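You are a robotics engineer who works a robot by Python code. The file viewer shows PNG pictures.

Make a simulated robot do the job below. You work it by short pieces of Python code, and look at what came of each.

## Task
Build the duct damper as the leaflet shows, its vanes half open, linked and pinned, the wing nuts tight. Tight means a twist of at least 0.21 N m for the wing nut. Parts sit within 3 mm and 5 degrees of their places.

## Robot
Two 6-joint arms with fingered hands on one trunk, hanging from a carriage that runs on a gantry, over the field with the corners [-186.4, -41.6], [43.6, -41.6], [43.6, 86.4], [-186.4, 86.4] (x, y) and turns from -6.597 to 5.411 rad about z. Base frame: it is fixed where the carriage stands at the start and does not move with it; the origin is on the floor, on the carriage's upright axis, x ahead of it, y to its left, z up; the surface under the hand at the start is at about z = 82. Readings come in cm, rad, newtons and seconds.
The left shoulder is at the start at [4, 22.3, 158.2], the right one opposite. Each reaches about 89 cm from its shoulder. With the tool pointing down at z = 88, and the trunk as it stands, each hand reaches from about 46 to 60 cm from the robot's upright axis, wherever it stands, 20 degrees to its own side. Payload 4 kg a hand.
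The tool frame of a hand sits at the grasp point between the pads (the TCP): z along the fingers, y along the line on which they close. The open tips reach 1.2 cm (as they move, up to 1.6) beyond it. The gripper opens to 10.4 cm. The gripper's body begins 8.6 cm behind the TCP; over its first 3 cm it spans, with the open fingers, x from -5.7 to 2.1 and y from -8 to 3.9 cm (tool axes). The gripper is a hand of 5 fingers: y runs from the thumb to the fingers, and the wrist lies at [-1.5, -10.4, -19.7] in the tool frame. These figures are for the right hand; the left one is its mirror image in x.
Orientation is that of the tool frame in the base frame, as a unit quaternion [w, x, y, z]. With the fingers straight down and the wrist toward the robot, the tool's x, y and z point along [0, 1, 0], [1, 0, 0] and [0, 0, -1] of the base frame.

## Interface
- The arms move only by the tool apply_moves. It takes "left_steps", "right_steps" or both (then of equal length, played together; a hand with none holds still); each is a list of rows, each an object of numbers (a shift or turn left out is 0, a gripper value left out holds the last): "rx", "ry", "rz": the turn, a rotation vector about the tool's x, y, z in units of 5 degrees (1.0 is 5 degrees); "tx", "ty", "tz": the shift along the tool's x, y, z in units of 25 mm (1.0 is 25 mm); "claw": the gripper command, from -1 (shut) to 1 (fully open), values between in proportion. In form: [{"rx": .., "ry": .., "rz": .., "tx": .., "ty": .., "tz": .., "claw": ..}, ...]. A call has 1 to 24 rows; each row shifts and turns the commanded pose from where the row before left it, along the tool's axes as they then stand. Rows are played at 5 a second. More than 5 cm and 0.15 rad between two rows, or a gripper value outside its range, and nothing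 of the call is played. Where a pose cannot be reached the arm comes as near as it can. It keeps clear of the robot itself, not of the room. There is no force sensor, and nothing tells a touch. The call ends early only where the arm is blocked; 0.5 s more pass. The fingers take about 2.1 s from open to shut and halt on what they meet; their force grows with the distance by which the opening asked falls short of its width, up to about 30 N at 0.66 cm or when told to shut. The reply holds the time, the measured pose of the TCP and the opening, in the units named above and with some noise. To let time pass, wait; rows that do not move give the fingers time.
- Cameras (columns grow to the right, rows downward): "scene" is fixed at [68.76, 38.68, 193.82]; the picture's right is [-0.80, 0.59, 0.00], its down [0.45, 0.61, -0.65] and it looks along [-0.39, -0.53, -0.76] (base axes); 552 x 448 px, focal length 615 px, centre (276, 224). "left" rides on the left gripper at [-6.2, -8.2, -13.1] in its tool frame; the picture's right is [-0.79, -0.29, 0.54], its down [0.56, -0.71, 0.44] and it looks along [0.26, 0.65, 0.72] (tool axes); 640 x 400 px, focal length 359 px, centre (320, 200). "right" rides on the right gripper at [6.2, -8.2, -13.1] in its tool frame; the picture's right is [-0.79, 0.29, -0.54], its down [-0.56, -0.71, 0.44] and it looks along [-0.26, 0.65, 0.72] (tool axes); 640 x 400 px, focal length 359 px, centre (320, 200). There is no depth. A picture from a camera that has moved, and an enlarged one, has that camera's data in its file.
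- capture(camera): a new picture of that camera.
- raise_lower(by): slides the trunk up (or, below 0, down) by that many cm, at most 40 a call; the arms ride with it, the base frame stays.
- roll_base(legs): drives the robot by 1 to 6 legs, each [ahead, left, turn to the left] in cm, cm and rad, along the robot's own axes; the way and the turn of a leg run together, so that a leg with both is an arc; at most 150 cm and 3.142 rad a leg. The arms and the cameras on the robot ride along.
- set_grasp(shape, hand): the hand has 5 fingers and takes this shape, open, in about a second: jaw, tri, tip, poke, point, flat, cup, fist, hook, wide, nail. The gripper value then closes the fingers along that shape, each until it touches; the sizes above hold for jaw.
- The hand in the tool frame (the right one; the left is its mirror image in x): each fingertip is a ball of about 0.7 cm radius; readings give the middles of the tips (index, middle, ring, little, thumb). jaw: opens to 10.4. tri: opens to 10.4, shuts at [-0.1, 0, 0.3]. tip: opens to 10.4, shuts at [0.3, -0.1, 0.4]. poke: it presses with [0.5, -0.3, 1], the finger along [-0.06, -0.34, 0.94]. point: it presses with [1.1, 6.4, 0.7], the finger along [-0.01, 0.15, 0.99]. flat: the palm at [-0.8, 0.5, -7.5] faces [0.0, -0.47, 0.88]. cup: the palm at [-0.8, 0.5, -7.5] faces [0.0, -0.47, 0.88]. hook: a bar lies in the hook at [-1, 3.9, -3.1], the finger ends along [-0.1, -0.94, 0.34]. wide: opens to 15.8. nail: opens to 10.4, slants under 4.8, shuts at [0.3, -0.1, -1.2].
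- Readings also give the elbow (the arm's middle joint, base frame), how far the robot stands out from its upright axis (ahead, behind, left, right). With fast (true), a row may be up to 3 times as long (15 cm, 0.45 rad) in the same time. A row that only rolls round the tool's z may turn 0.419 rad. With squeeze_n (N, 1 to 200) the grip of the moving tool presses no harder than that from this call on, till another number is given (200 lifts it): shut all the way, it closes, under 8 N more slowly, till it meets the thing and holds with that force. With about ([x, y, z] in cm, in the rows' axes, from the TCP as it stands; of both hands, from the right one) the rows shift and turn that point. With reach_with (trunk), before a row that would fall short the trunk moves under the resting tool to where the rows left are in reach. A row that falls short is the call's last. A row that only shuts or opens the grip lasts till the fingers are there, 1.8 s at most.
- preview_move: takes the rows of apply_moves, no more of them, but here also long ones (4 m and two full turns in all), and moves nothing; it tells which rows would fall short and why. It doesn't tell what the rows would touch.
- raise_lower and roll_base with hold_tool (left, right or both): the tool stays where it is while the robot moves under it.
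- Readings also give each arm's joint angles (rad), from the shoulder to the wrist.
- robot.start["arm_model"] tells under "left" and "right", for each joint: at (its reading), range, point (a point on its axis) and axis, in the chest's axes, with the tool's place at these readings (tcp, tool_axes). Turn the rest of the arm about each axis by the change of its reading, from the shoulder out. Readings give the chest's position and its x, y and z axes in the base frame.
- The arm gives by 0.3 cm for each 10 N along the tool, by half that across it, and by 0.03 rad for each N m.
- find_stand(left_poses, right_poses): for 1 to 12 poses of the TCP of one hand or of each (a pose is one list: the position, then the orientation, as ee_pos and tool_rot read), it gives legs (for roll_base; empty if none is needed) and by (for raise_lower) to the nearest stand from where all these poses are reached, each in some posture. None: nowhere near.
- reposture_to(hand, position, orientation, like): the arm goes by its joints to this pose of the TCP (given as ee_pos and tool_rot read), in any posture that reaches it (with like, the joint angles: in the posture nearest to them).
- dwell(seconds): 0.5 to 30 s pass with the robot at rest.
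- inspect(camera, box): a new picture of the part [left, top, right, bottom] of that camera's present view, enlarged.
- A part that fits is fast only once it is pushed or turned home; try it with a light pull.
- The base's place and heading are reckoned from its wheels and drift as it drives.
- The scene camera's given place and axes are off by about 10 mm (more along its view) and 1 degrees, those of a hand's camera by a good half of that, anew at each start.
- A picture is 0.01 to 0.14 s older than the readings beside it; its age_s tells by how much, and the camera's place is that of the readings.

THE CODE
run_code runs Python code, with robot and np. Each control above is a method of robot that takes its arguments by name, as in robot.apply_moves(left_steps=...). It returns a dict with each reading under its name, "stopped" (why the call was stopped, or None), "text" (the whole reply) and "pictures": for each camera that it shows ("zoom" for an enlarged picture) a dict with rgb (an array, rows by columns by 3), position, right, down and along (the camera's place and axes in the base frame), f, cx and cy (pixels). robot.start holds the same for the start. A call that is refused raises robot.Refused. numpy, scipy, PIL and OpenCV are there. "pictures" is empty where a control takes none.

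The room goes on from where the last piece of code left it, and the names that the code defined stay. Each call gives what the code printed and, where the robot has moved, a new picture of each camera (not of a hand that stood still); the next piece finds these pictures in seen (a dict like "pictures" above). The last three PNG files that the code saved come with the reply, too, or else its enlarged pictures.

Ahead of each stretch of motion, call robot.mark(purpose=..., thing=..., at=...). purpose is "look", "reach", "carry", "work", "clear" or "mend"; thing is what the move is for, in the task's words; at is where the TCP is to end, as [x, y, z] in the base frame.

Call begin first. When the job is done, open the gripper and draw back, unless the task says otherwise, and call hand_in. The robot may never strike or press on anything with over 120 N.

Request:
begin()

```text
The code runs in /workdir/runs/start0.
clock: 0.0
left_ee_pos: [59.33, 42.59, 114.37]
left_tool_rot: [-0.001, 0.706, 0.708, -0.001]
left_finger_gap: 10.33
left_shape: jaw
left_fingertips: [[-1.03, 5.82, 0.25], [1.06, 5.9, 0.37], [3.12, 5.88, 0.04], [5.51, 5.49, -1.78], [-0.01, -5.88, 0.19]]
left_joint angles: [0.374, 0.379, 0.0, 1.433, 0.396, -1.171, -0.054]
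left_elbow: [18.43, 34.96, 129.39]
right_ee_pos: [35.82, -44.17, 114.35]
right_tool_rot: [0.001, 0.707, 0.707, 0.0]
right_finger_gap: 10.35
right_shape: jaw
right_fingertips: [[1.02, 5.82, 0.29], [-1.01, 5.82, 0.47], [-3.06, 5.87, 0.05], [-5.53, 5.42, -1.82], [0.11, -5.84, 0.23]]
right_joint angles: [-0.745, 1.175, 0.0, 2.107, 0.286, -0.625, 0.934]
right_elbow: [-2.83, -54.32, 146.32]
trunk travel left (down, up): [-75.5, 4.5]
robot x, y, heading: [-0.06, 0.2, 0.002]
stands out: [66.8, 10.1, 48.7, 61.9]
chest position: [0.05, 0.01, 158.21]
chest axes: [[1.0, 0.0, 0.0], [0.0, 1.0, 0.0], [0.0, 0.0, 1.0]]
at 0 s; pictures: scene, right, left
```

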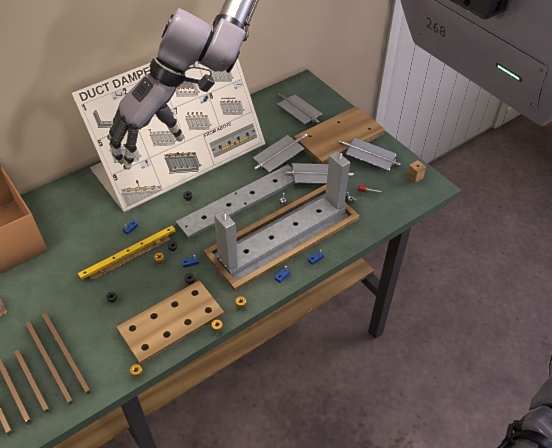

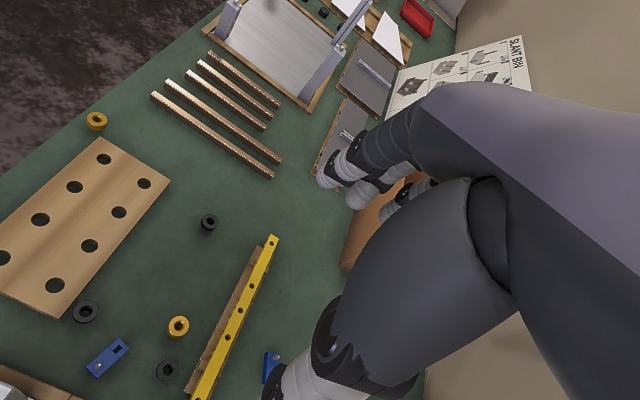

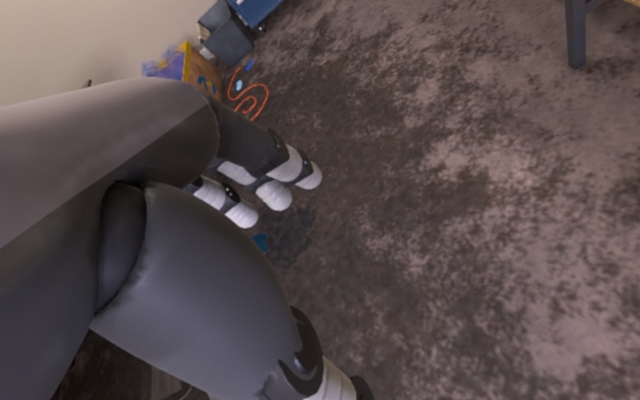

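```python
import json
print({k:(v if k not in('pictures','text') else None) for k,v in robot.start.items()})
for c,p in robot.start['pictures'].items():
    print(c,{k:v for k,v in p.items() if k!='rgb'})
r=robot.inspect(camera='scene',box=[65,50,275,220])
print(r['text'])
print({k:v for k,v in r['pictures']['zoom'].items() if k!='rgb'}, r['pictures']['zoom']['rgb'].shape)
```

```text
{'stopped': None, 'text': None, 'clock': 0.0, 'left_ee_pos': [59.33, 42.59, 114.37], 'left_tool_rot': [-0.001, 0.706, 0.708, -0.001], 'left_finger_gap': 10.33, 'left_shape': 'jaw', 'left_fingertips': [[-1.03, 5.82, 0.25], [1.06, 5.9, 0.37], [3.12, 5.88, 0.04], [5.51, 5.49, -1.78], [-0.01, -5.88, 0.19]], 'left_joint angles': [0.374, 0.379, 0.0, 1.433, 0.396, -1.171, -0.054], 'left_elbow': [18.43, 34.96, 129.39], 'right_ee_pos': [35.82, -44.17, 114.35], 'right_tool_rot': [0.001, 0.707, 0.707, 0.0], 'right_finger_gap': 10.35, 'right_shape': 'jaw', 'right_fingertips': [[1.02, 5.82, 0.29], [-1.01, 5.82, 0.47], [-3.06, 5.87, 0.05], [-5.53, 5.42, -1.82], [0.11, -5.84, 0.23]], 'right_joint angles': [-0.745, 1.175, 0.0, 2.107, 0.286, -0.625, 0.934], 'right_elbow': [-2.83, -54.32, 146.32], 'trunk travel left (down, up)': [-75.5, 4.5], 'robot x, y, heading': [-0.06, 0.2, 0.002], 'stands out': [66.8, 10.1, 48.7, 61.9], 'chest position': [0.05, 0.01, 158.21], 'chest axes': [[1.0, 0.0, 0.0], [0.0, 1.0, 0.0], [0.0, 0.0, 1.0]], 'pictures': None, 'arm_model': {'left': {'at': [0.37367, 0.37909, 0.0, 1.43257, 0.39619, -1.17059, -0.05445], 'range': [[-1.15192, 2.96706], [-0.40143, 2.56563], [0.0, 0.0], [0.03491, 2.51327], [-2.86234, 2.86234], [-2.00713, 2.00713], [-3.00197, 3.00197]], 'point': [[4.0, 15.24, 0.0], [4.0, 22.3, 0.0], [7.5, 26.12, -8.93], [18.49, 35.03, -28.66], [28.69, 36.65, -29.01], [48.76, 43.97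, -24.12], [52.07, 43.97, -28.51]], 'axis': [[0.0, -1.0, 0.0], [0.931, 0.0, 0.3651], [0.0, 0.0, 0.0], [0.1351, -0.929, -0.3445], [-0.9688, -0.051, -0.2424], [0.0445, -0.9985, 0.0322], [-0.6019, -0.001, 0.7986]], 'slides': [False, False, False, False, False, False, False], 'tcp': [59.21, 42.49, -43.84], 'tool_axes': [[-0.0011, 1.0, 0.0005], [1.0, 0.0011, 0.0001], [0.0001, 0.0005, -1.0]]}, 'right': {'at': [-0.74491, 1.17426, 0.0, 2.10626, 0.28623, -0.62518, 0.9341], 'range': [[-1.15192, 2.96706], [-0.40143, 2.56563], [0.0, 0.0], [0.03491, 2.51327], [-2.86234, 2.86234], [-2.00713, 2.00713], [-3.00197, 3.00197]], 'point': [[4.0, -15.23, 0.0], [4.0, -22.3, 0.0], [1.3, -31.82, -2.93], [-2.79, -54.04, -11.82], [5.24, -51.79, -17.94], [25.34, -45.63, -24.11], [28.65, -45.63, -28.51]], 'axis': [[0.0, -1.0, 0.0], [-0.7351, 0.0, 0.6779], [0.0, 0.0, 0.0], [0.6253, -0.3862, 0.6781], [0.7658, 0.4706, -0.4382], [0.6422, -0.5945, 0.4839], [0.6018, 0.0, -0.7986]], 'slides': [False, False, False, False, False, False, False], 'tcp': [35.79, -44.13, -43.84], 'tool_axes': [[-0.0001, 1.0, 0.0], [1.0, 0.0001, 0.0], [0.0, 0.0, -1.0]]}}}
scene {'position': array([ 68.76,  38.68, 193.82]), 'right': array([-0.804 ,  0.5947,  0.    ]), 'down': array([ 0.4497,  0.608 , -0.6543]), 'along': array([-0.3891, -0.5261, -0.7562]), 'f': 615.4, 'cx': 276.0, 'cy': 224.0, 'age_s': 0.092}
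right {'position': array([ 27.52, -37.94, 127.51]), 'right': array([ 0.2886, -0.7889,  0.5425]), 'down': array([-0.7055, -0.5582, -0.4366]), 'along': array([ 0.6473, -0.2567, -0.7177]), 'f': 358.9, 'cx': 320.0, 'cy': 200.0, 'age_s': 0.038}
left {'position': array([ 51.01,  36.32, 127.58]), 'right': array([-0.2882, -0.7889, -0.5428]), 'down': array([-0.7065,  0.5578, -0.4356]), 'along': array([ 0.6464,  0.258 , -0.718 ]), 'f': 358.9, 'cx': 320.0, 'cy': 200.0, 'age_s': 0.042}
2.63 times; it has an f, cx and cy of its own
{'position': array([ 68.76,  38.68, 193.82]), 'right': array([-0.804 ,  0.5947,  0.    ]), 'down': array([ 0.4497,  0.608 , -0.6543]), 'along': array([-0.3891, -0.5261, -0.7562]), 'f': 1617.7, 'cx': 554.6, 'cy': 457.9, 'age_s': 0.092} (448, 552, 3)
at 0 s; pictures: 002_zoom.png
```

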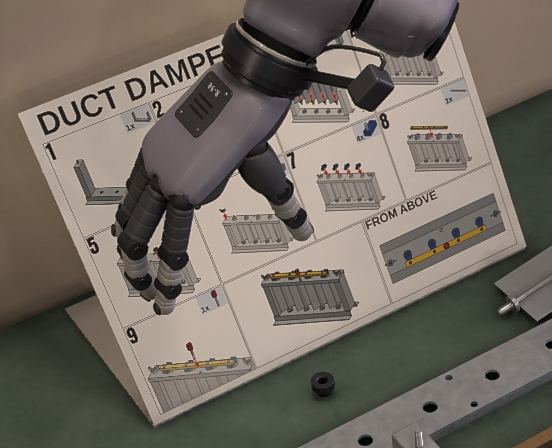

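```python
from PIL import Image
import os
def zoom(cam,box,name=None,scale=None):
    r=robot.inspect(camera=cam,box=list(box))
    p=r['pictures']['zoom']
    if name:
        im=Image.fromarray(p['rgb'])
        if scale: im=im.resize((int(im.width*scale),int(im.height*scale)),Image.LANCZOS)
        im.save(name)
    return p
z1=zoom('scene',[160,55,265,140],'a.png',2)
z2=zoom('scene',[160,105,265,190],'b.png',2)
z3=zoom('scene',[85,130,190,215],'c.png',2)
```

```text
at 0 s; pictures: a.png, b.png, c.png
```

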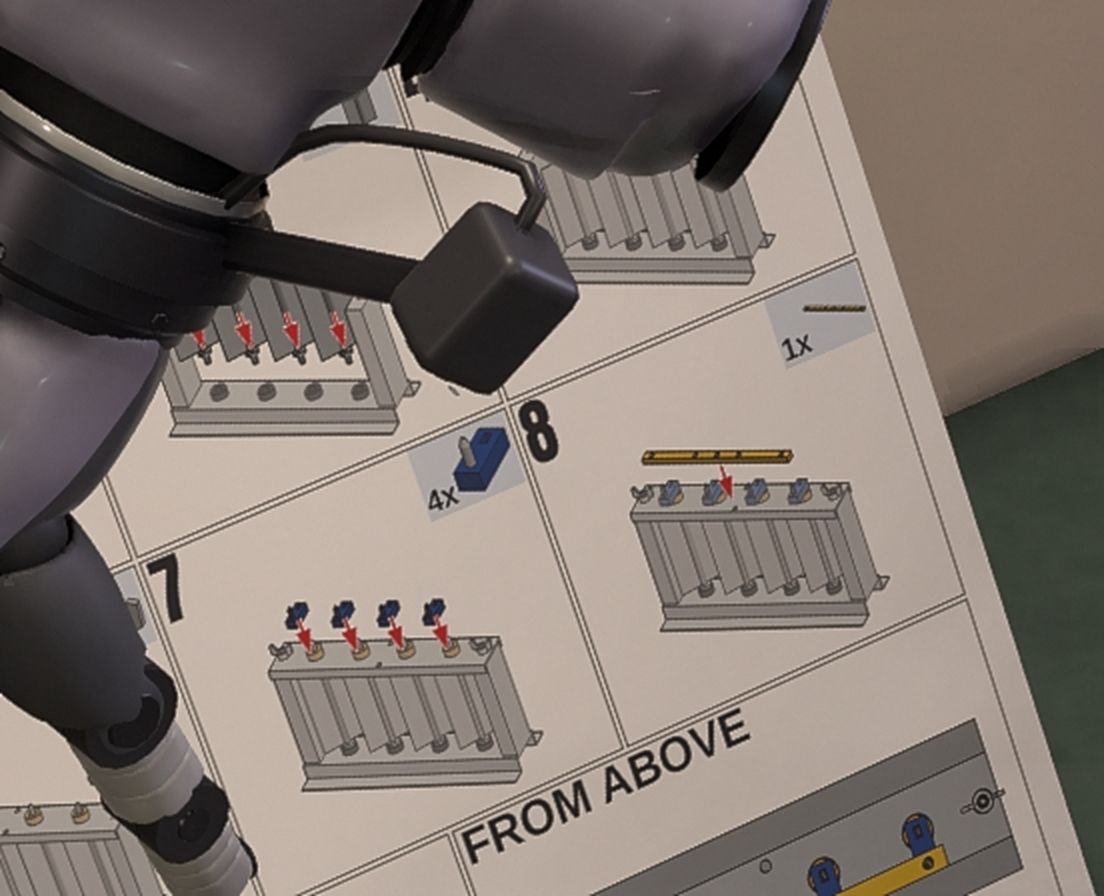

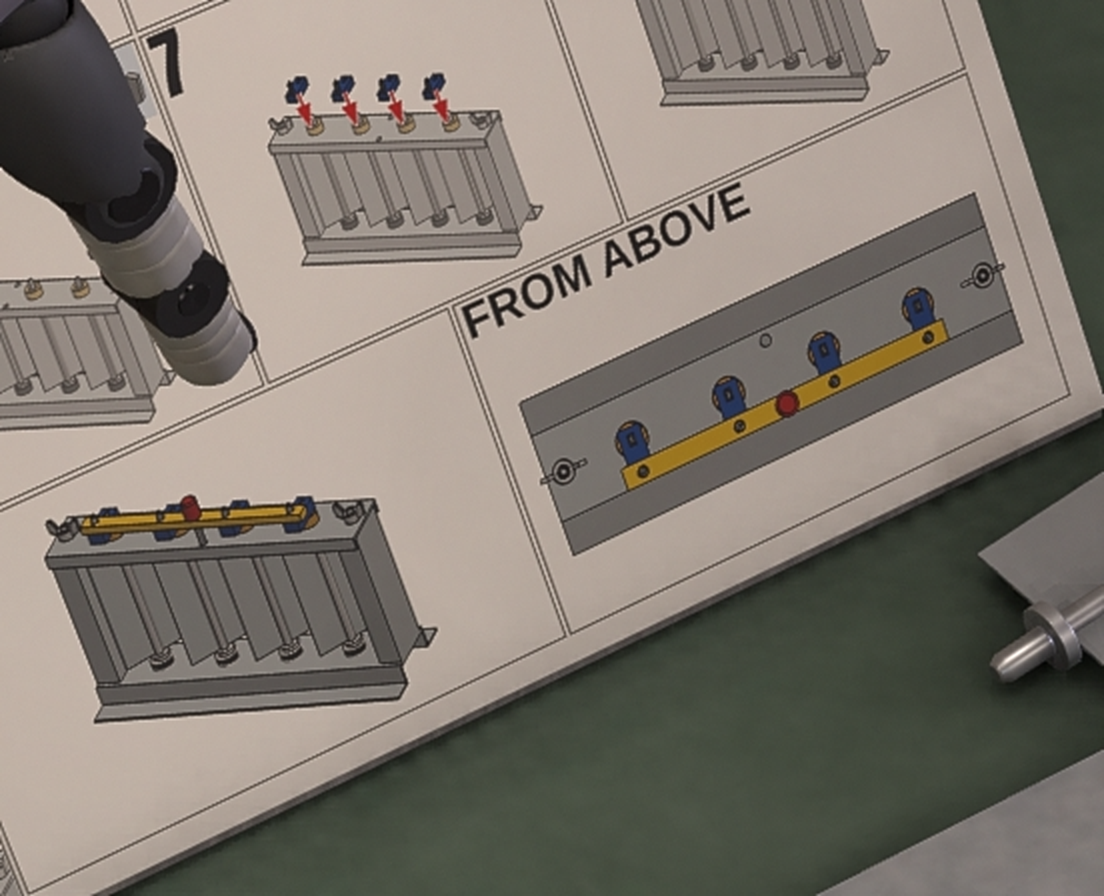

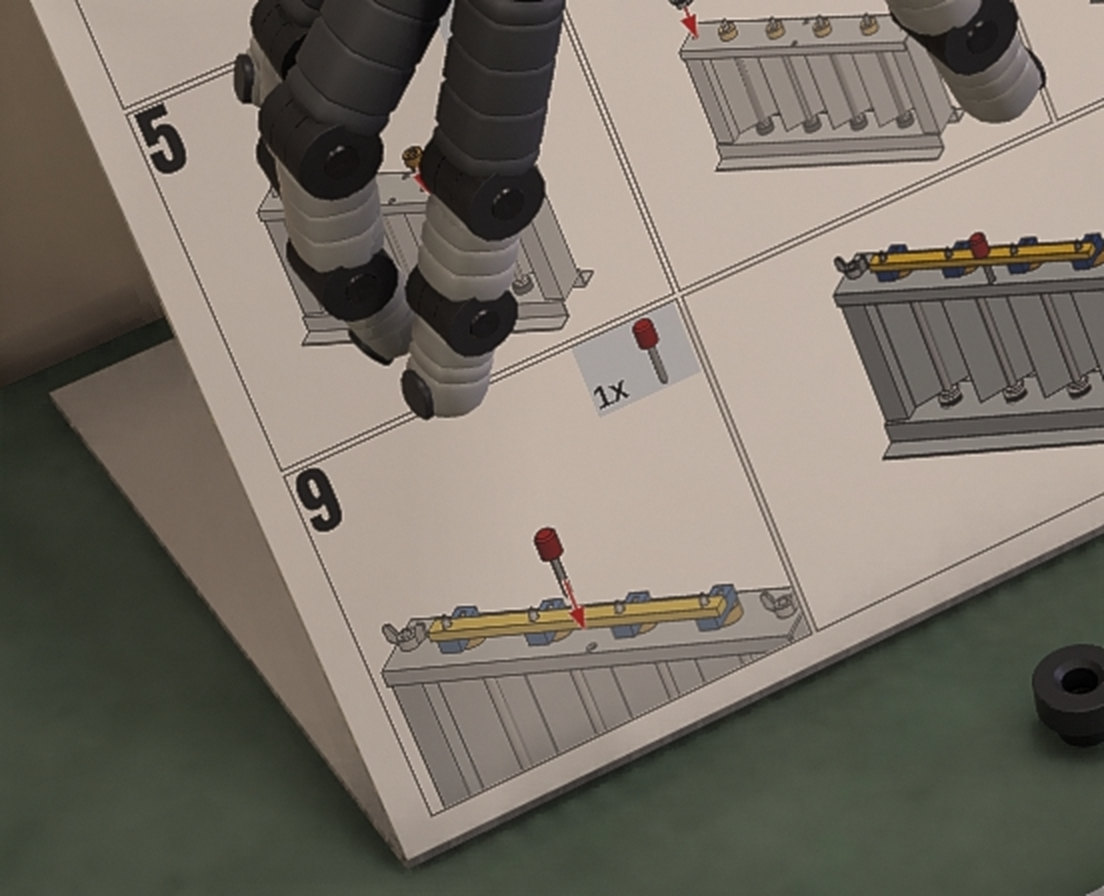

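```python
z1=zoom('scene',[245,80,435,220],'a.png',2)
z2=zoom('scene',[190,160,370,300],'b.png',2)
z3=zoom('scene',[70,180,260,390],'c.png',2)
```

```text
at 0 s; pictures: a.png, b.png, c.png
```

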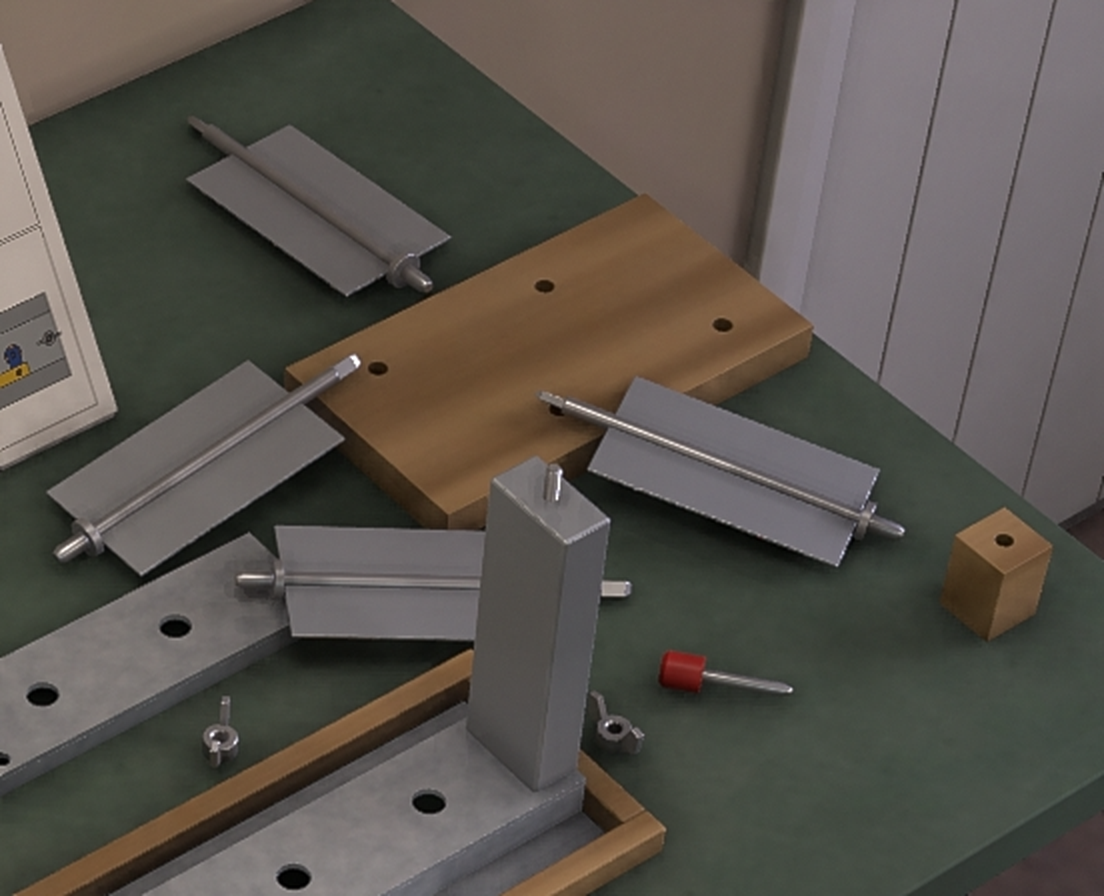

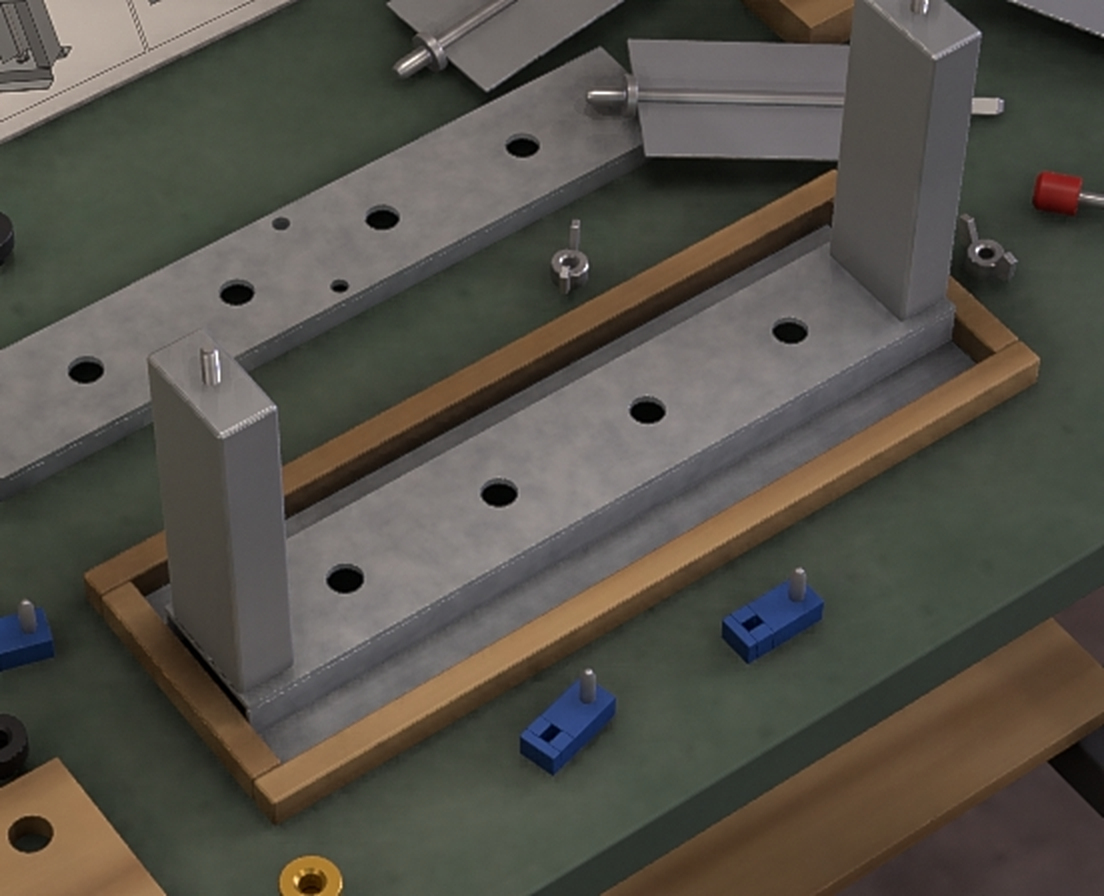

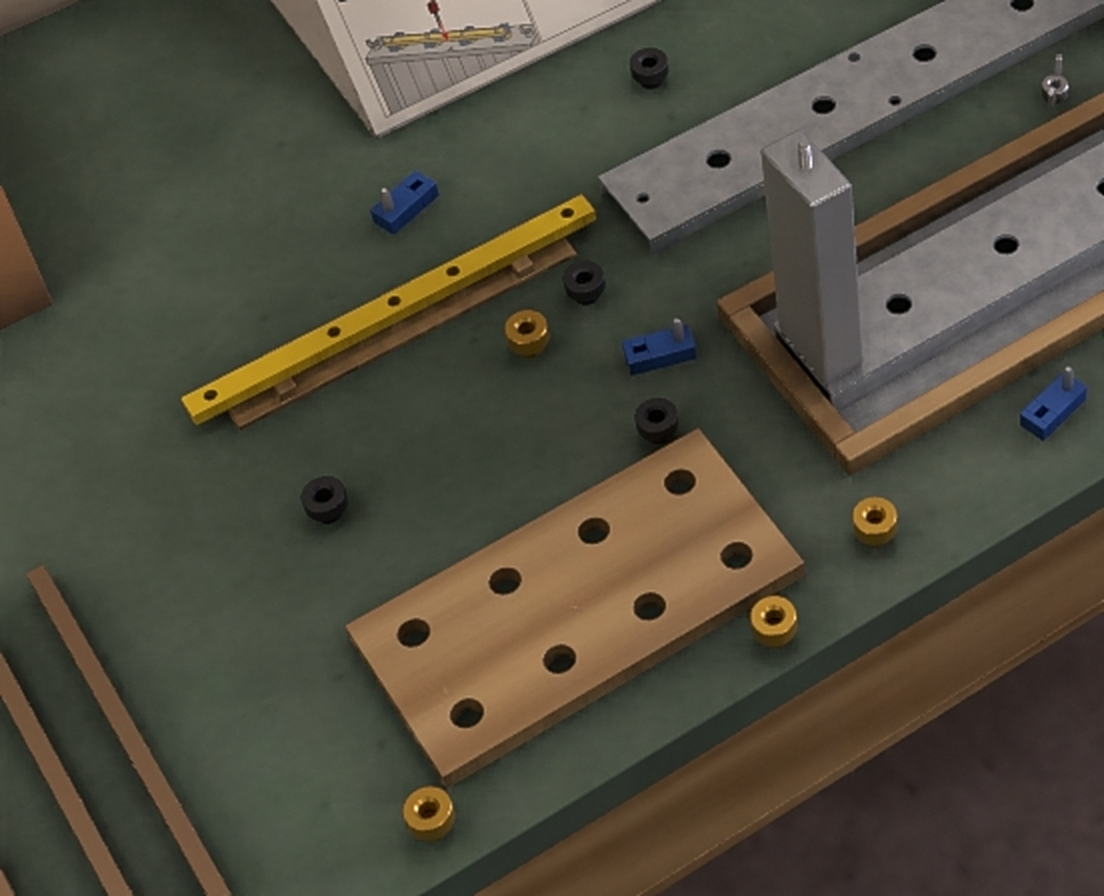

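```python
import time
from scipy.spatial.transform import Rotation as Ro
import cv2
np.set_printoptions(precision=2,suppress=True,linewidth=160)
def ray(p,u,v):
    d=p['along']+p['right']*(u-p['cx'])/p['f']+p['down']*(v-p['cy'])/p['f']
    return d/np.linalg.norm(d)
def onz(p,u,v,z):
    d=ray(p,u,v); return p['position']+d*(z-p['position'][2])/d[2]
def proj(p,X):
    d=np.asarray(X,float)-p['position']
    return np.stack([p['cx']+p['f']*(d@p['right'])/(d@p['along']),p['cy']+p['f']*(d@p['down'])/(d@p['along'])],-1)
def tri(obs):
    A=np.zeros((3,3));b=np.zeros(3)
    for p,u,v in obs:
        d=ray(p,u,v);M=np.eye(3)-np.outer(d,d);A+=M;b+=M@p['position']
    X=np.linalg.solve(A,b)
    res=[np.linalg.norm(np.cross(X-p['position'],ray(p,u,v))) for p,u,v in obs]
    return X,np.array(res)
S0=robot.start['pictures']['scene'];R0=robot.start['pictures']['right']
for n,a,b in [('brass1',(136,370),(96,119)),('blk1',(111,296),(209,221)),('brass2',(159,257),(178,325)),('blk2',(172,245),(167,369)),('blk3',(189,277),(85,311)),('link end',(84,273),(273,241))]:
    print(n,tri([(S0,*a),(R0,*b)]))
for n,uv,z in [('tablecorner',(461,190),82),('tablecorner back',(307,69),82),('edge',(60,440),82),('hole1',(246,250),84),('hole4',(319,211),84),('leaflet',(124,210),82),('leaflet',(264,143),82),('vane far',(300,109),83),('pin',(365,188),83)]:
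    print(n,onz(S0,*uv,z))
```

```text
brass1 (array([ 56.2 , -22.36,  84.99]), array([0.94, 0.94]))
blk1 (array([ 52.42, -40.69,  85.03]), array([0.94, 0.94]))
brass2 (array([ 39.24, -43.79,  85.46]), array([0.71, 0.71]))
blk2 (array([ 35.12, -45.08,  85.45]), array([0.75, 0.75]))
blk3 (array([ 36.56, -35.3 ,  85.36]), array([0.76, 0.76]))
link end (array([ 54.69, -49.45,  85.41]), array([0.74, 0.74]))
tablecorner [-33.06 -20.47  82.  ]
tablecorner back [-33.88 -84.08  82.  ]
edge [ 74.54 -20.46  82.  ]
hole1 [ 22.4  -35.49  84.  ]
hole4 [  1.48 -34.9   84.  ]
leaflet [ 38.48 -64.92  82.  ]
leaflet [ -3.43 -64.4   82.  ]
vane far [-19.43 -69.1   83.  ]
pin [-13.31 -34.74  83.  ]
at 0 s; pictures: none, as the robot has not moved
```

```python
def sheet(ps,name,cols=2,w=None):
    ims=[p['rgb'] if isinstance(p,dict) else p for p in ps]
    H=max(i.shape[0] for i in ims);W=max(i.shape[1] for i in ims)
    rows=(len(ims)+cols-1)//cols
    out=np.zeros((H*rows,W*cols,3),np.uint8)
    for k,i in enumerate(ims):
        out[(k//cols)*H:(k//cols)*H+i.shape[0],(k%cols)*W:(k%cols)*W+i.shape[1]]=i
    im=Image.fromarray(out)
    if w: im=im.resize((w,int(im.height*w/im.width)),Image.LANCZOS)
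    im.save(name)
def zc(cam,u,v,k=6):
    W,H=(552,448) if cam=='scene' else (640,400)
    w,h=W/k,H/k
    l=min(max(u-w/2,0),W-w);t=min(max(v-h/2,0),H-h)
    return zoom(cam,[int(round(l)),int(round(t)),int(round(l))+int(round(w)),int(round(t))+int(round(h))])
ZR={n:zc('right',*uv) for n,uv in dict(a=(100,335),b=(185,350),c=(96,125),d=(235,235)).items()}
sheet(list(ZR.values()),'a.png')
ZS={n:zc('scene',*uv) for n,uv in dict(a=(280,150),b=(370,160),c=(305,112),d=(312,180)).items()}
sheet(list(ZS.values()),'b.png')
```

```text
at 0 s; pictures: a.png, b.png
```

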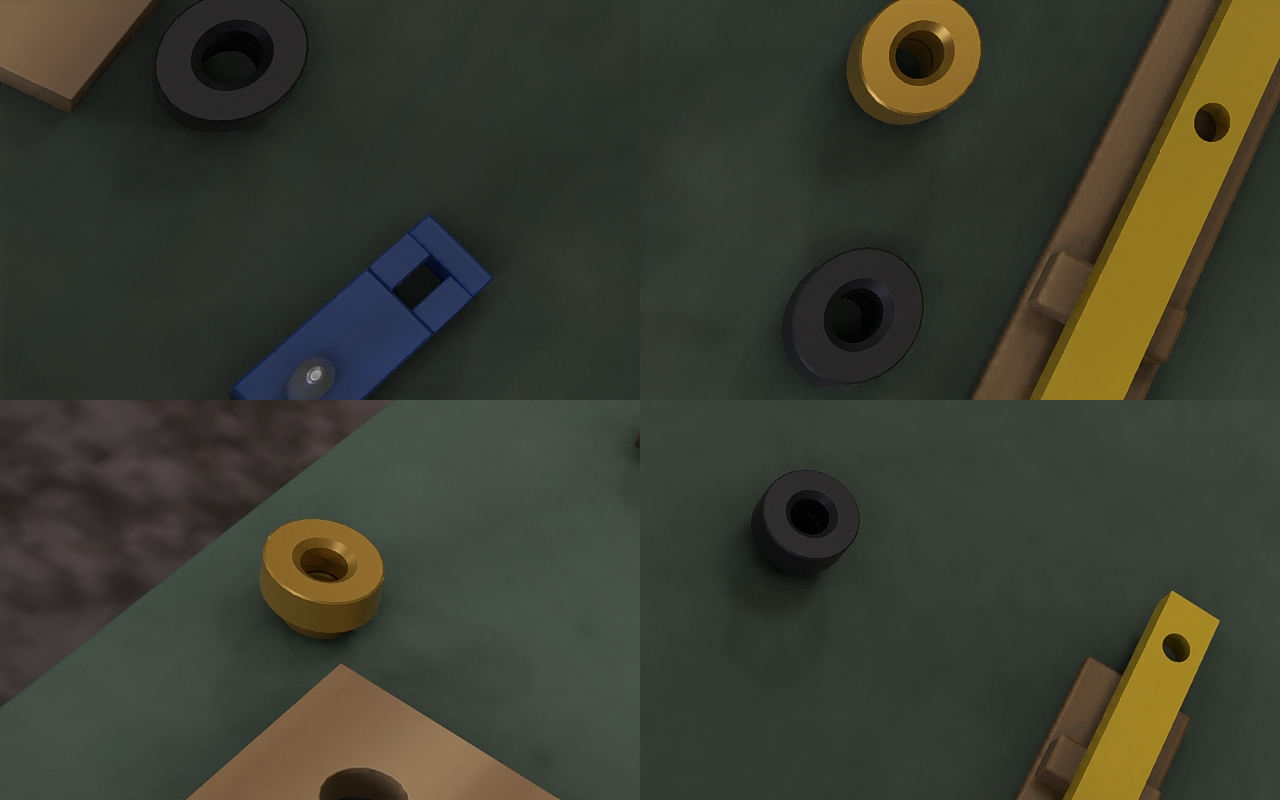

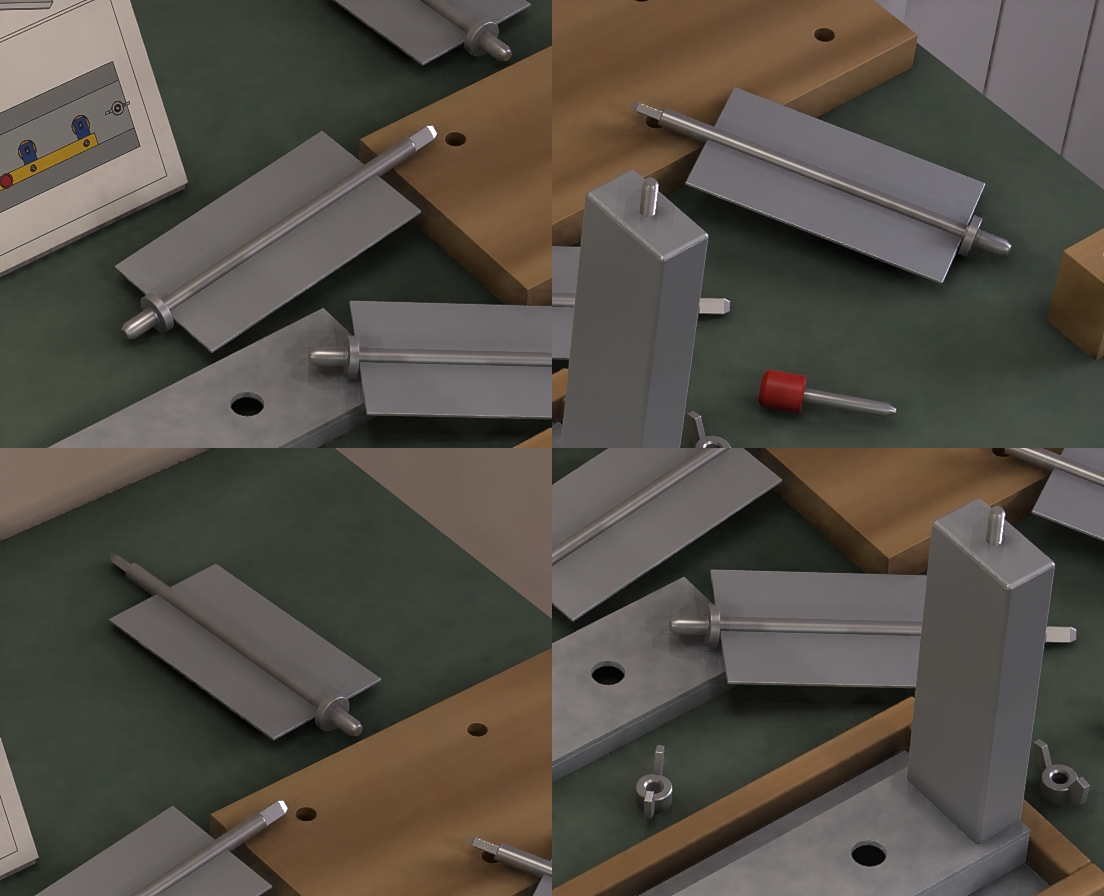

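```python
from scipy.optimize import least_squares
AM=robot.start['arm_model']
def rotv(a,t):
    a=np.asarray(a,float);a=a/np.linalg.norm(a);K=np.array([[0,-a[2],a[1]],[a[2],0,-a[0]],[-a[1],a[0],0]])
    return np.eye(3)+np.sin(t)*K+(1-np.cos(t))*K@K
def fk(h,q,full=False):
    m=AM[h];R=np.eye(3);t=np.zeros(3);pts=[]
    for i in range(7):
        p=np.array(m['point'][i]);pts.append(R@p+t)
        if i==2: continue
        Ri=rotv(m['axis'][i],q[i]-m['at'][i]);ti=p-Ri@p
        t=R@ti+t;R=R@Ri
    P=R@np.array(m['tcp'])+t;T=R@np.array(m['tool_axes']).T
    return (P,T,np.array(pts)) if full else (P,T)
IDX=[0,1,3,4,5,6]
def ik(h,P,T,q0):
    rg=np.array(AM[h]['range'])[IDX]
    def f(x):
        q=np.zeros(7);q[IDX]=x;p,t=fk(h,q)
        return np.r_[p-P,20*Ro.from_matrix(t@T.T).as_rotvec()]
    s=least_squares(f,np.clip(np.array(q0)[IDX],rg[:,0]+1e-3,rg[:,1]-1e-3),bounds=(rg[:,0],rg[:,1]),xtol=1e-5,ftol=1e-6,max_nfev=60)
    q=np.zeros(7);q[IDX]=s.x
    return q,np.linalg.norm(s.fun)
def Rz(a): return rotv([0,0,1],a)
def q2R(q): return Ro.from_quat([q[1],q[2],q[3],q[0]]).as_matrix()
def R2q(R):
    x=Ro.from_matrix(R).as_quat();return [float(x[3]),float(x[0]),float(x[1]),float(x[2])]
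def down(yaw_deg):
    # tool z down, tool y at this heading
    a=np.radians(yaw_deg);y=np.array([np.cos(a),np.sin(a),0]);z=np.array([0,0,-1.]);return np.c_[np.cross(y,z),y,z]
QH={h:np.array(AM[h]['at']) for h in AM}
def reach(h,P,T,stand,q0=None):
    x,y,hd,z=stand;Rb=Rz(hd)
    return ik(h,Rb.T@(np.array(P)-[x,y,z]),Rb.T@T,QH[h] if q0 is None else q0)
for h in AM:
    print(h,fk(h,np.zeros(7),True))
# map: right hand, robot heading 0 at origin
for cz in (158.2,145,132):
  print('chest',cz)
  for ax in range(15,85,10):
    row=[]
    for ay in range(30,-70,-10):
        q,e=reach('right',[ax,ay,85],down(0),(0,0,0,cz),[0.3,0.4,0,1.4,0,-1,0])
        row.append('  ok ' if e<0.2 else '  .  ')
    print(ax,''.join(row))
```

```text
left (array([  0.48,  27.06, -87.33]), array([[-0. ,  0.8, -0.6],
       [ 1. ,  0. , -0. ],
       [-0. , -0.6, -0.8]]), array([[  4.  ,  15.24,   0.  ],
       [  4.  ,  22.3 ,   0.  ],
       [  4.  ,  22.3 , -10.32],
       [  7.03,  22.29, -34.41],
       [  4.  ,  22.3 , -44.29],
       [  4.  ,  28.56, -65.3 ],
       [  4.  ,  28.55, -70.79]]))
right (array([  0.46, -27.06, -87.34]), array([[ 0. ,  0.8, -0.6],
       [ 1. , -0. ,  0. ],
       [ 0. , -0.6, -0.8]]), array([[  4.  , -15.23,   0.  ],
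       [  4.  , -22.3 ,   0.  ],
       [  4.  , -22.3 , -10.32],
       [  7.02, -22.3 , -34.41],
       [  3.99, -22.3 , -44.3 ],
       [  3.99, -28.56, -65.3 ],
       [  3.99, -28.56, -70.8 ]]))
chest 158.2
15   .    .    .    ok   .    .    ok   ok   ok   ok 
25   .    .    .    ok   ok   ok   ok   ok   ok   .  
35   .    .    .    ok   ok   ok   ok   ok   ok   .  
45   .    .    .    ok   ok   ok   ok   ok   .    .  
55   .    .    .    .    .    .    .    .    .    .  
65   .    .    .    .    .    .    .    .    .    .  
75   .    .    .    .    .    .    .    .    .    .  
chest 145
15   .    .    .    .    .    ok   ok   ok   .    .  
25   .    .    .    .    .    ok   ok   ok   ok   ok 
35   .    .    .    .    .    ok   ok   ok   ok   ok 
45   .    .    .    .    .    ok   ok   ok   ok   ok 
55   .    .    .    .    ok   ok   ok   ok   ok   .  
65   .    .    .    .    ok   ok   ok   .    .    .  
75   .    .    .    .    .    .    .    .    .    .  
chest 132
15   .    .    .    .    .    .    ok   .    .    .  
25   .    .    .    .    .    .    ok   ok   .    .  
35   .    .    .    .    .    ok   ok   ok   ok   ok 
45   .    .    .    .    .    ok   ok   ok   ok   ok 
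55   .    .    .    .    .    ok   ok   ok   ok   ok 
65   .    .    .    .    ok   ok   ok   ok   ok   .  
75   .    .    .    .    .    .    .    .    .    .
at 0 s; pictures: none, as the robot has not moved
```

```python
rs=[robot.capture(camera='right') for i in range(6)]
print(rs[0].keys());print(rs[0]['text'])
for r in rs:
    p=r['pictures']['right'];print(p['position'],np.round(p['along']*1000,1),np.round(p['right']*1000,1),r.get('right_ee_pos'),r.get('clock'))
import inspect as I
print([m for m in dir(robot) if not m.startswith('_')])
r=robot.preview_move(right_steps=[dict(tz=4.0)])
print(r)
print(robot.find_stand(right_poses=[[52.4,-40.7,84,0,.707,.707,0],[22,-35,86]+R2q(down(-90)),[1.4,-35,86]+R2q(down(90))]))
```

```text
dict_keys(['stopped', 'text', 'taken', 'pictures'])
taken
[ 27.52 -37.94 127.51] [ 647.3 -256.7 -717.7] [ 288.6 -788.9  542.5] None None
[ 27.52 -37.94 127.51] [ 647.3 -256.7 -717.7] [ 288.6 -788.9  542.5] None None
[ 27.52 -37.94 127.51] [ 647.3 -256.7 -717.7] [ 288.6 -788.9  542.5] None None
[ 27.52 -37.94 127.51] [ 647.3 -256.7 -717.7] [ 288.6 -788.9  542.5] None None
[ 27.52 -37.94 127.51] [ 647.3 -256.7 -717.7] [ 288.6 -788.9  542.5] None None
[ 27.52 -37.94 127.51] [ 647.3 -256.7 -717.7] [ 288.6 -788.9  542.5] None None
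['Refused', 'start']
{'stopped': None, 'text': 'every row is in reach\nright fingertips at the last pose, as now bent (base frame): [[41.6, -43.0, 104.1], [41.7, -45.1, 104.0], [41.7, -47.2, 104.4], [41.3, -49.6, 106.2], [29.9, -44.1, 104.2]]', 'every row is in reach': '', 'right fingertips at the last pose, as now bent (base frame)': [[41.6, -43.0, 104.1], [41.7, -45.1, 104.0], [41.7, -47.2, 104.4], [41.3, -49.6, 106.2], [29.9, -44.1, 104.2]], 'pictures': {}}
{'stopped': None, 'text': 'legs: [[7.5, -7.5, 0.0]]\nby: -10.0', 'legs': [[7.5, -7.5, 0.0]], 'by': -10.0, 'pictures': {}}
at 0 s; pictures: scene
```

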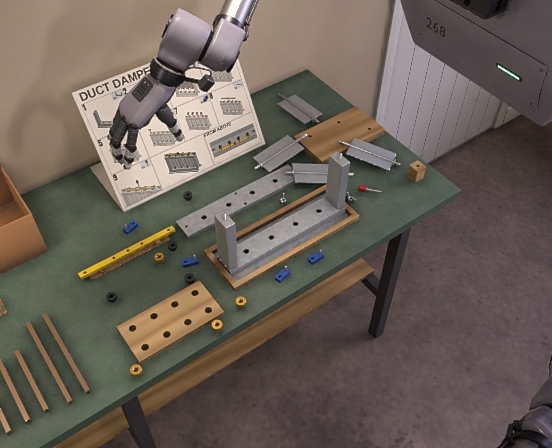

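```python
SZ={'scene':(552,448),'right':(640,400),'left':(640,400)}
F0={'scene':615.4,'right':358.9,'left':358.9}
def hires(cam,box=None,k=4):
    W,H=SZ[cam]
    if box is None: box=[0,0,W,H]
    l,t,r_,b=[int(round(x)) for x in box]
    l=max(l,0);t=max(t,0);r_=min(r_,W);b=min(b,H)
    w,h=int(round(W/k)),int(round(H/k))
    out=np.zeros(((b-t)*k,(r_-l)*k,3),np.uint8)
    f=F0[cam]*k;cx=(W/2-l)*k;cy=(H/2-t)*k
    y=t
    while y<b:
        x=l
        while x<r_:
            x0=min(x,W-w);y0=min(y,H-h)
            p=robot.inspect(camera=cam,box=[x0,y0,x0+w,y0+h])['pictures']['zoom']
            s=f/p['f']
            M=np.array([[s,0,cx-s*p['cx']+0.5*s-0.5],[0,s,cy-s*p['cy']+0.5*s-0.5]])
            wi=cv2.warpAffine(p['rgb'],M,(out.shape[1],out.shape[0]),flags=cv2.INTER_LINEAR)
            m=cv2.warpAffine(np.full(p['rgb'].shape[:2],255,np.uint8),M,(out.shape[1],out.shape[0]))>250
            out[m]=wi[m]
            x+=w-2
        y+=h-2
    return dict(rgb=out,position=p['position'],right=p['right'],down=p['down'],along=p['along'],f=f,cx=cx,cy=cy,cam=cam)
t0=time.time()
HS0=hires('scene',[60,70,470,400],6);print(time.time()-t0)
HR0=hires('right',[0,0,400,400],4);print(time.time()-t0)
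HR0['P']=np.array(robot.start['right_ee_pos']);HR0['T']=q2R(robot.start['right_tool_rot'])
def crop(p,box,name=None,s=1.0,grid=50,marks=None):
    l,t,r_,b=[int(x) for x in box];l=max(l,0);t=max(t,0)
    im=p['rgb'][t:b,l:r_].copy()
    im=cv2.resize(im,None,fx=s,fy=s,interpolation=cv2.INTER_CUBIC if s>=1 else cv2.INTER_AREA)
    if grid:
        for x in range((l//grid+1)*grid,r_,grid):
            X=int((x-l)*s);cv2.line(im,(X,0),(X,7),(255,255,0),1)
            if (x//grid)%2==0: cv2.putText(im,str(x),(X-14,20),0,0.4,(255,255,0),1,cv2.LINE_AA)
        for y in range((t//grid+1)*grid,b,grid):
            Y=int((y-t)*s);cv2.line(im,(0,Y),(7,Y),(255,255,0),1)
            if (y//grid)%2==0: cv2.putText(im,str(y),(9,Y+4),0,0.4,(255,255,0),1,cv2.LINE_AA)
    if name: Image.fromarray(im).save(name)
    return im
crop(HS0,[800,400,1900,1400],'a.png',grid=0)
crop(HR0,[0,300,1300,1600],'b.png',grid=0,s=1)
print(HS0['rgb'].shape,HR0['rgb'].shape)
```

```text
15.821669578552246
23.893959045410156
(1980, 2460, 3) (1600, 1600, 3)
at 0 s; pictures: a.png, b.png
```

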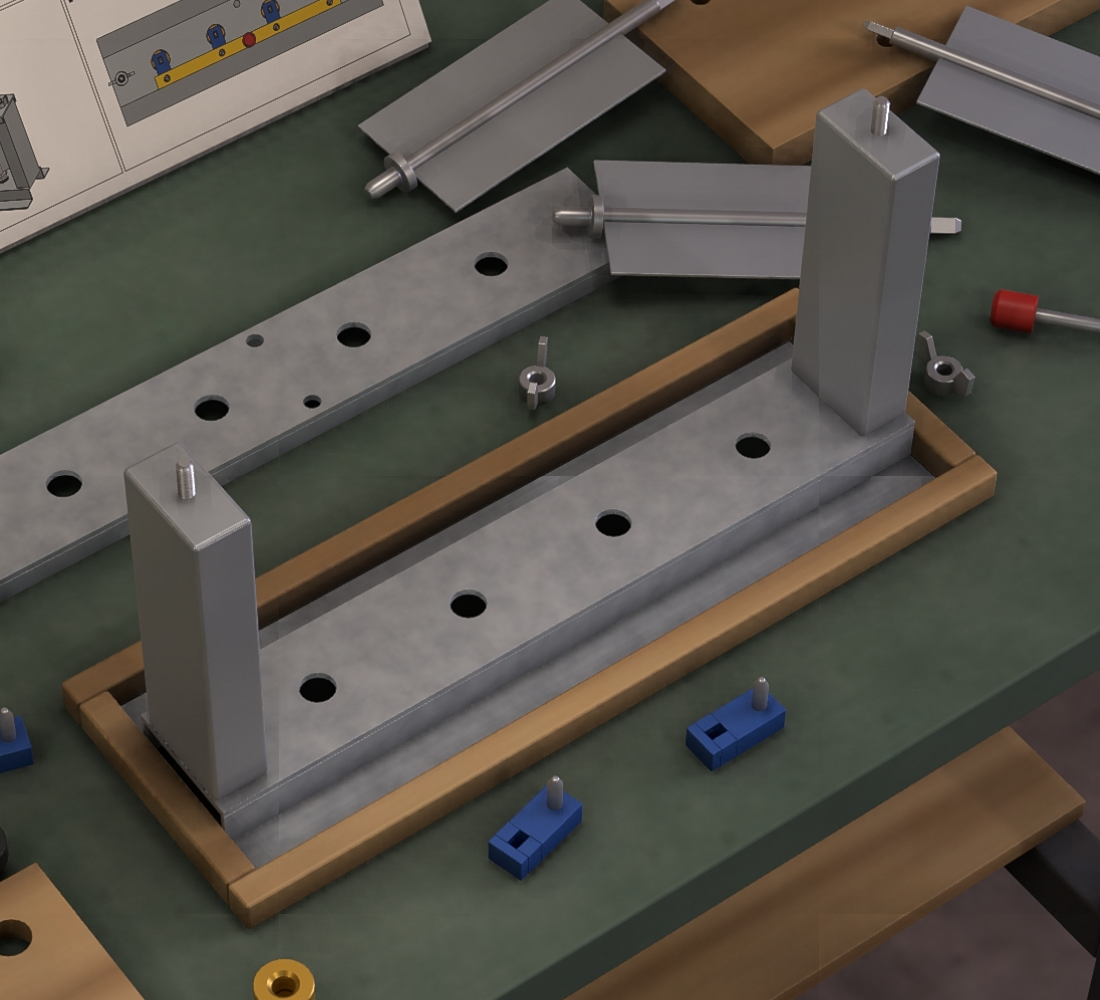

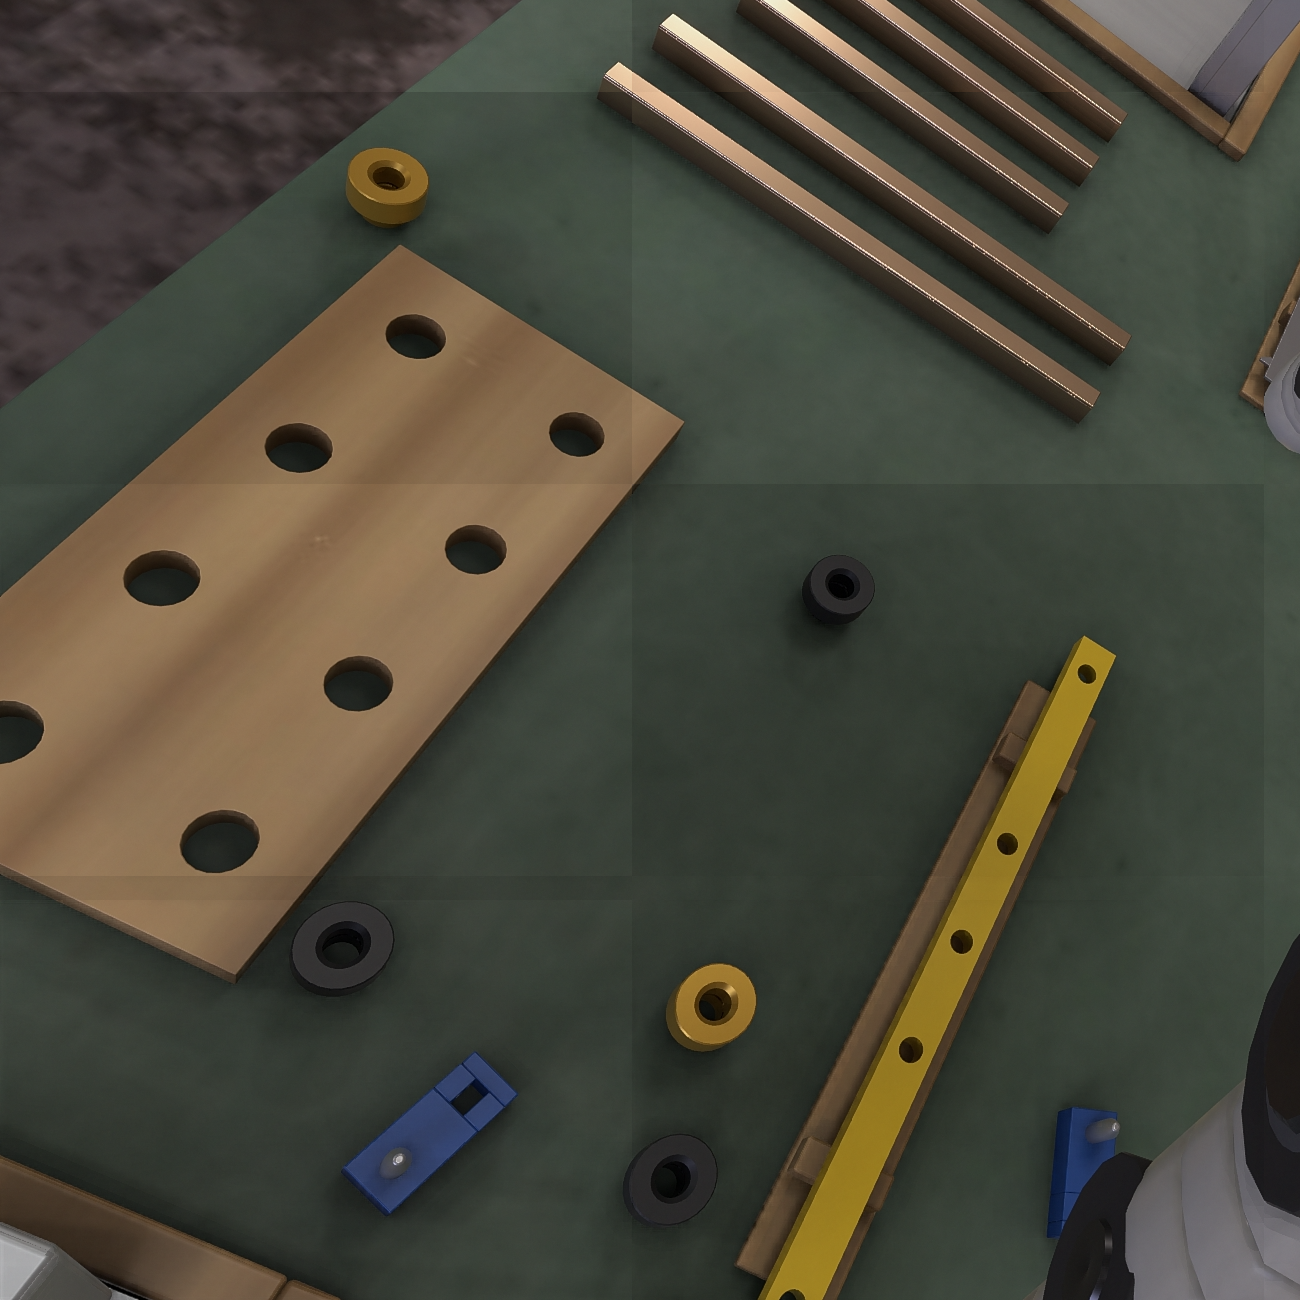

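```python
crop(HS0,[50,700,1150,1900],'a.png',grid=0)
crop(HS0,[1100,100,2300,1000],'b.png',grid=0)
```

```text
at 0 s; pictures: a.png, b.png
```

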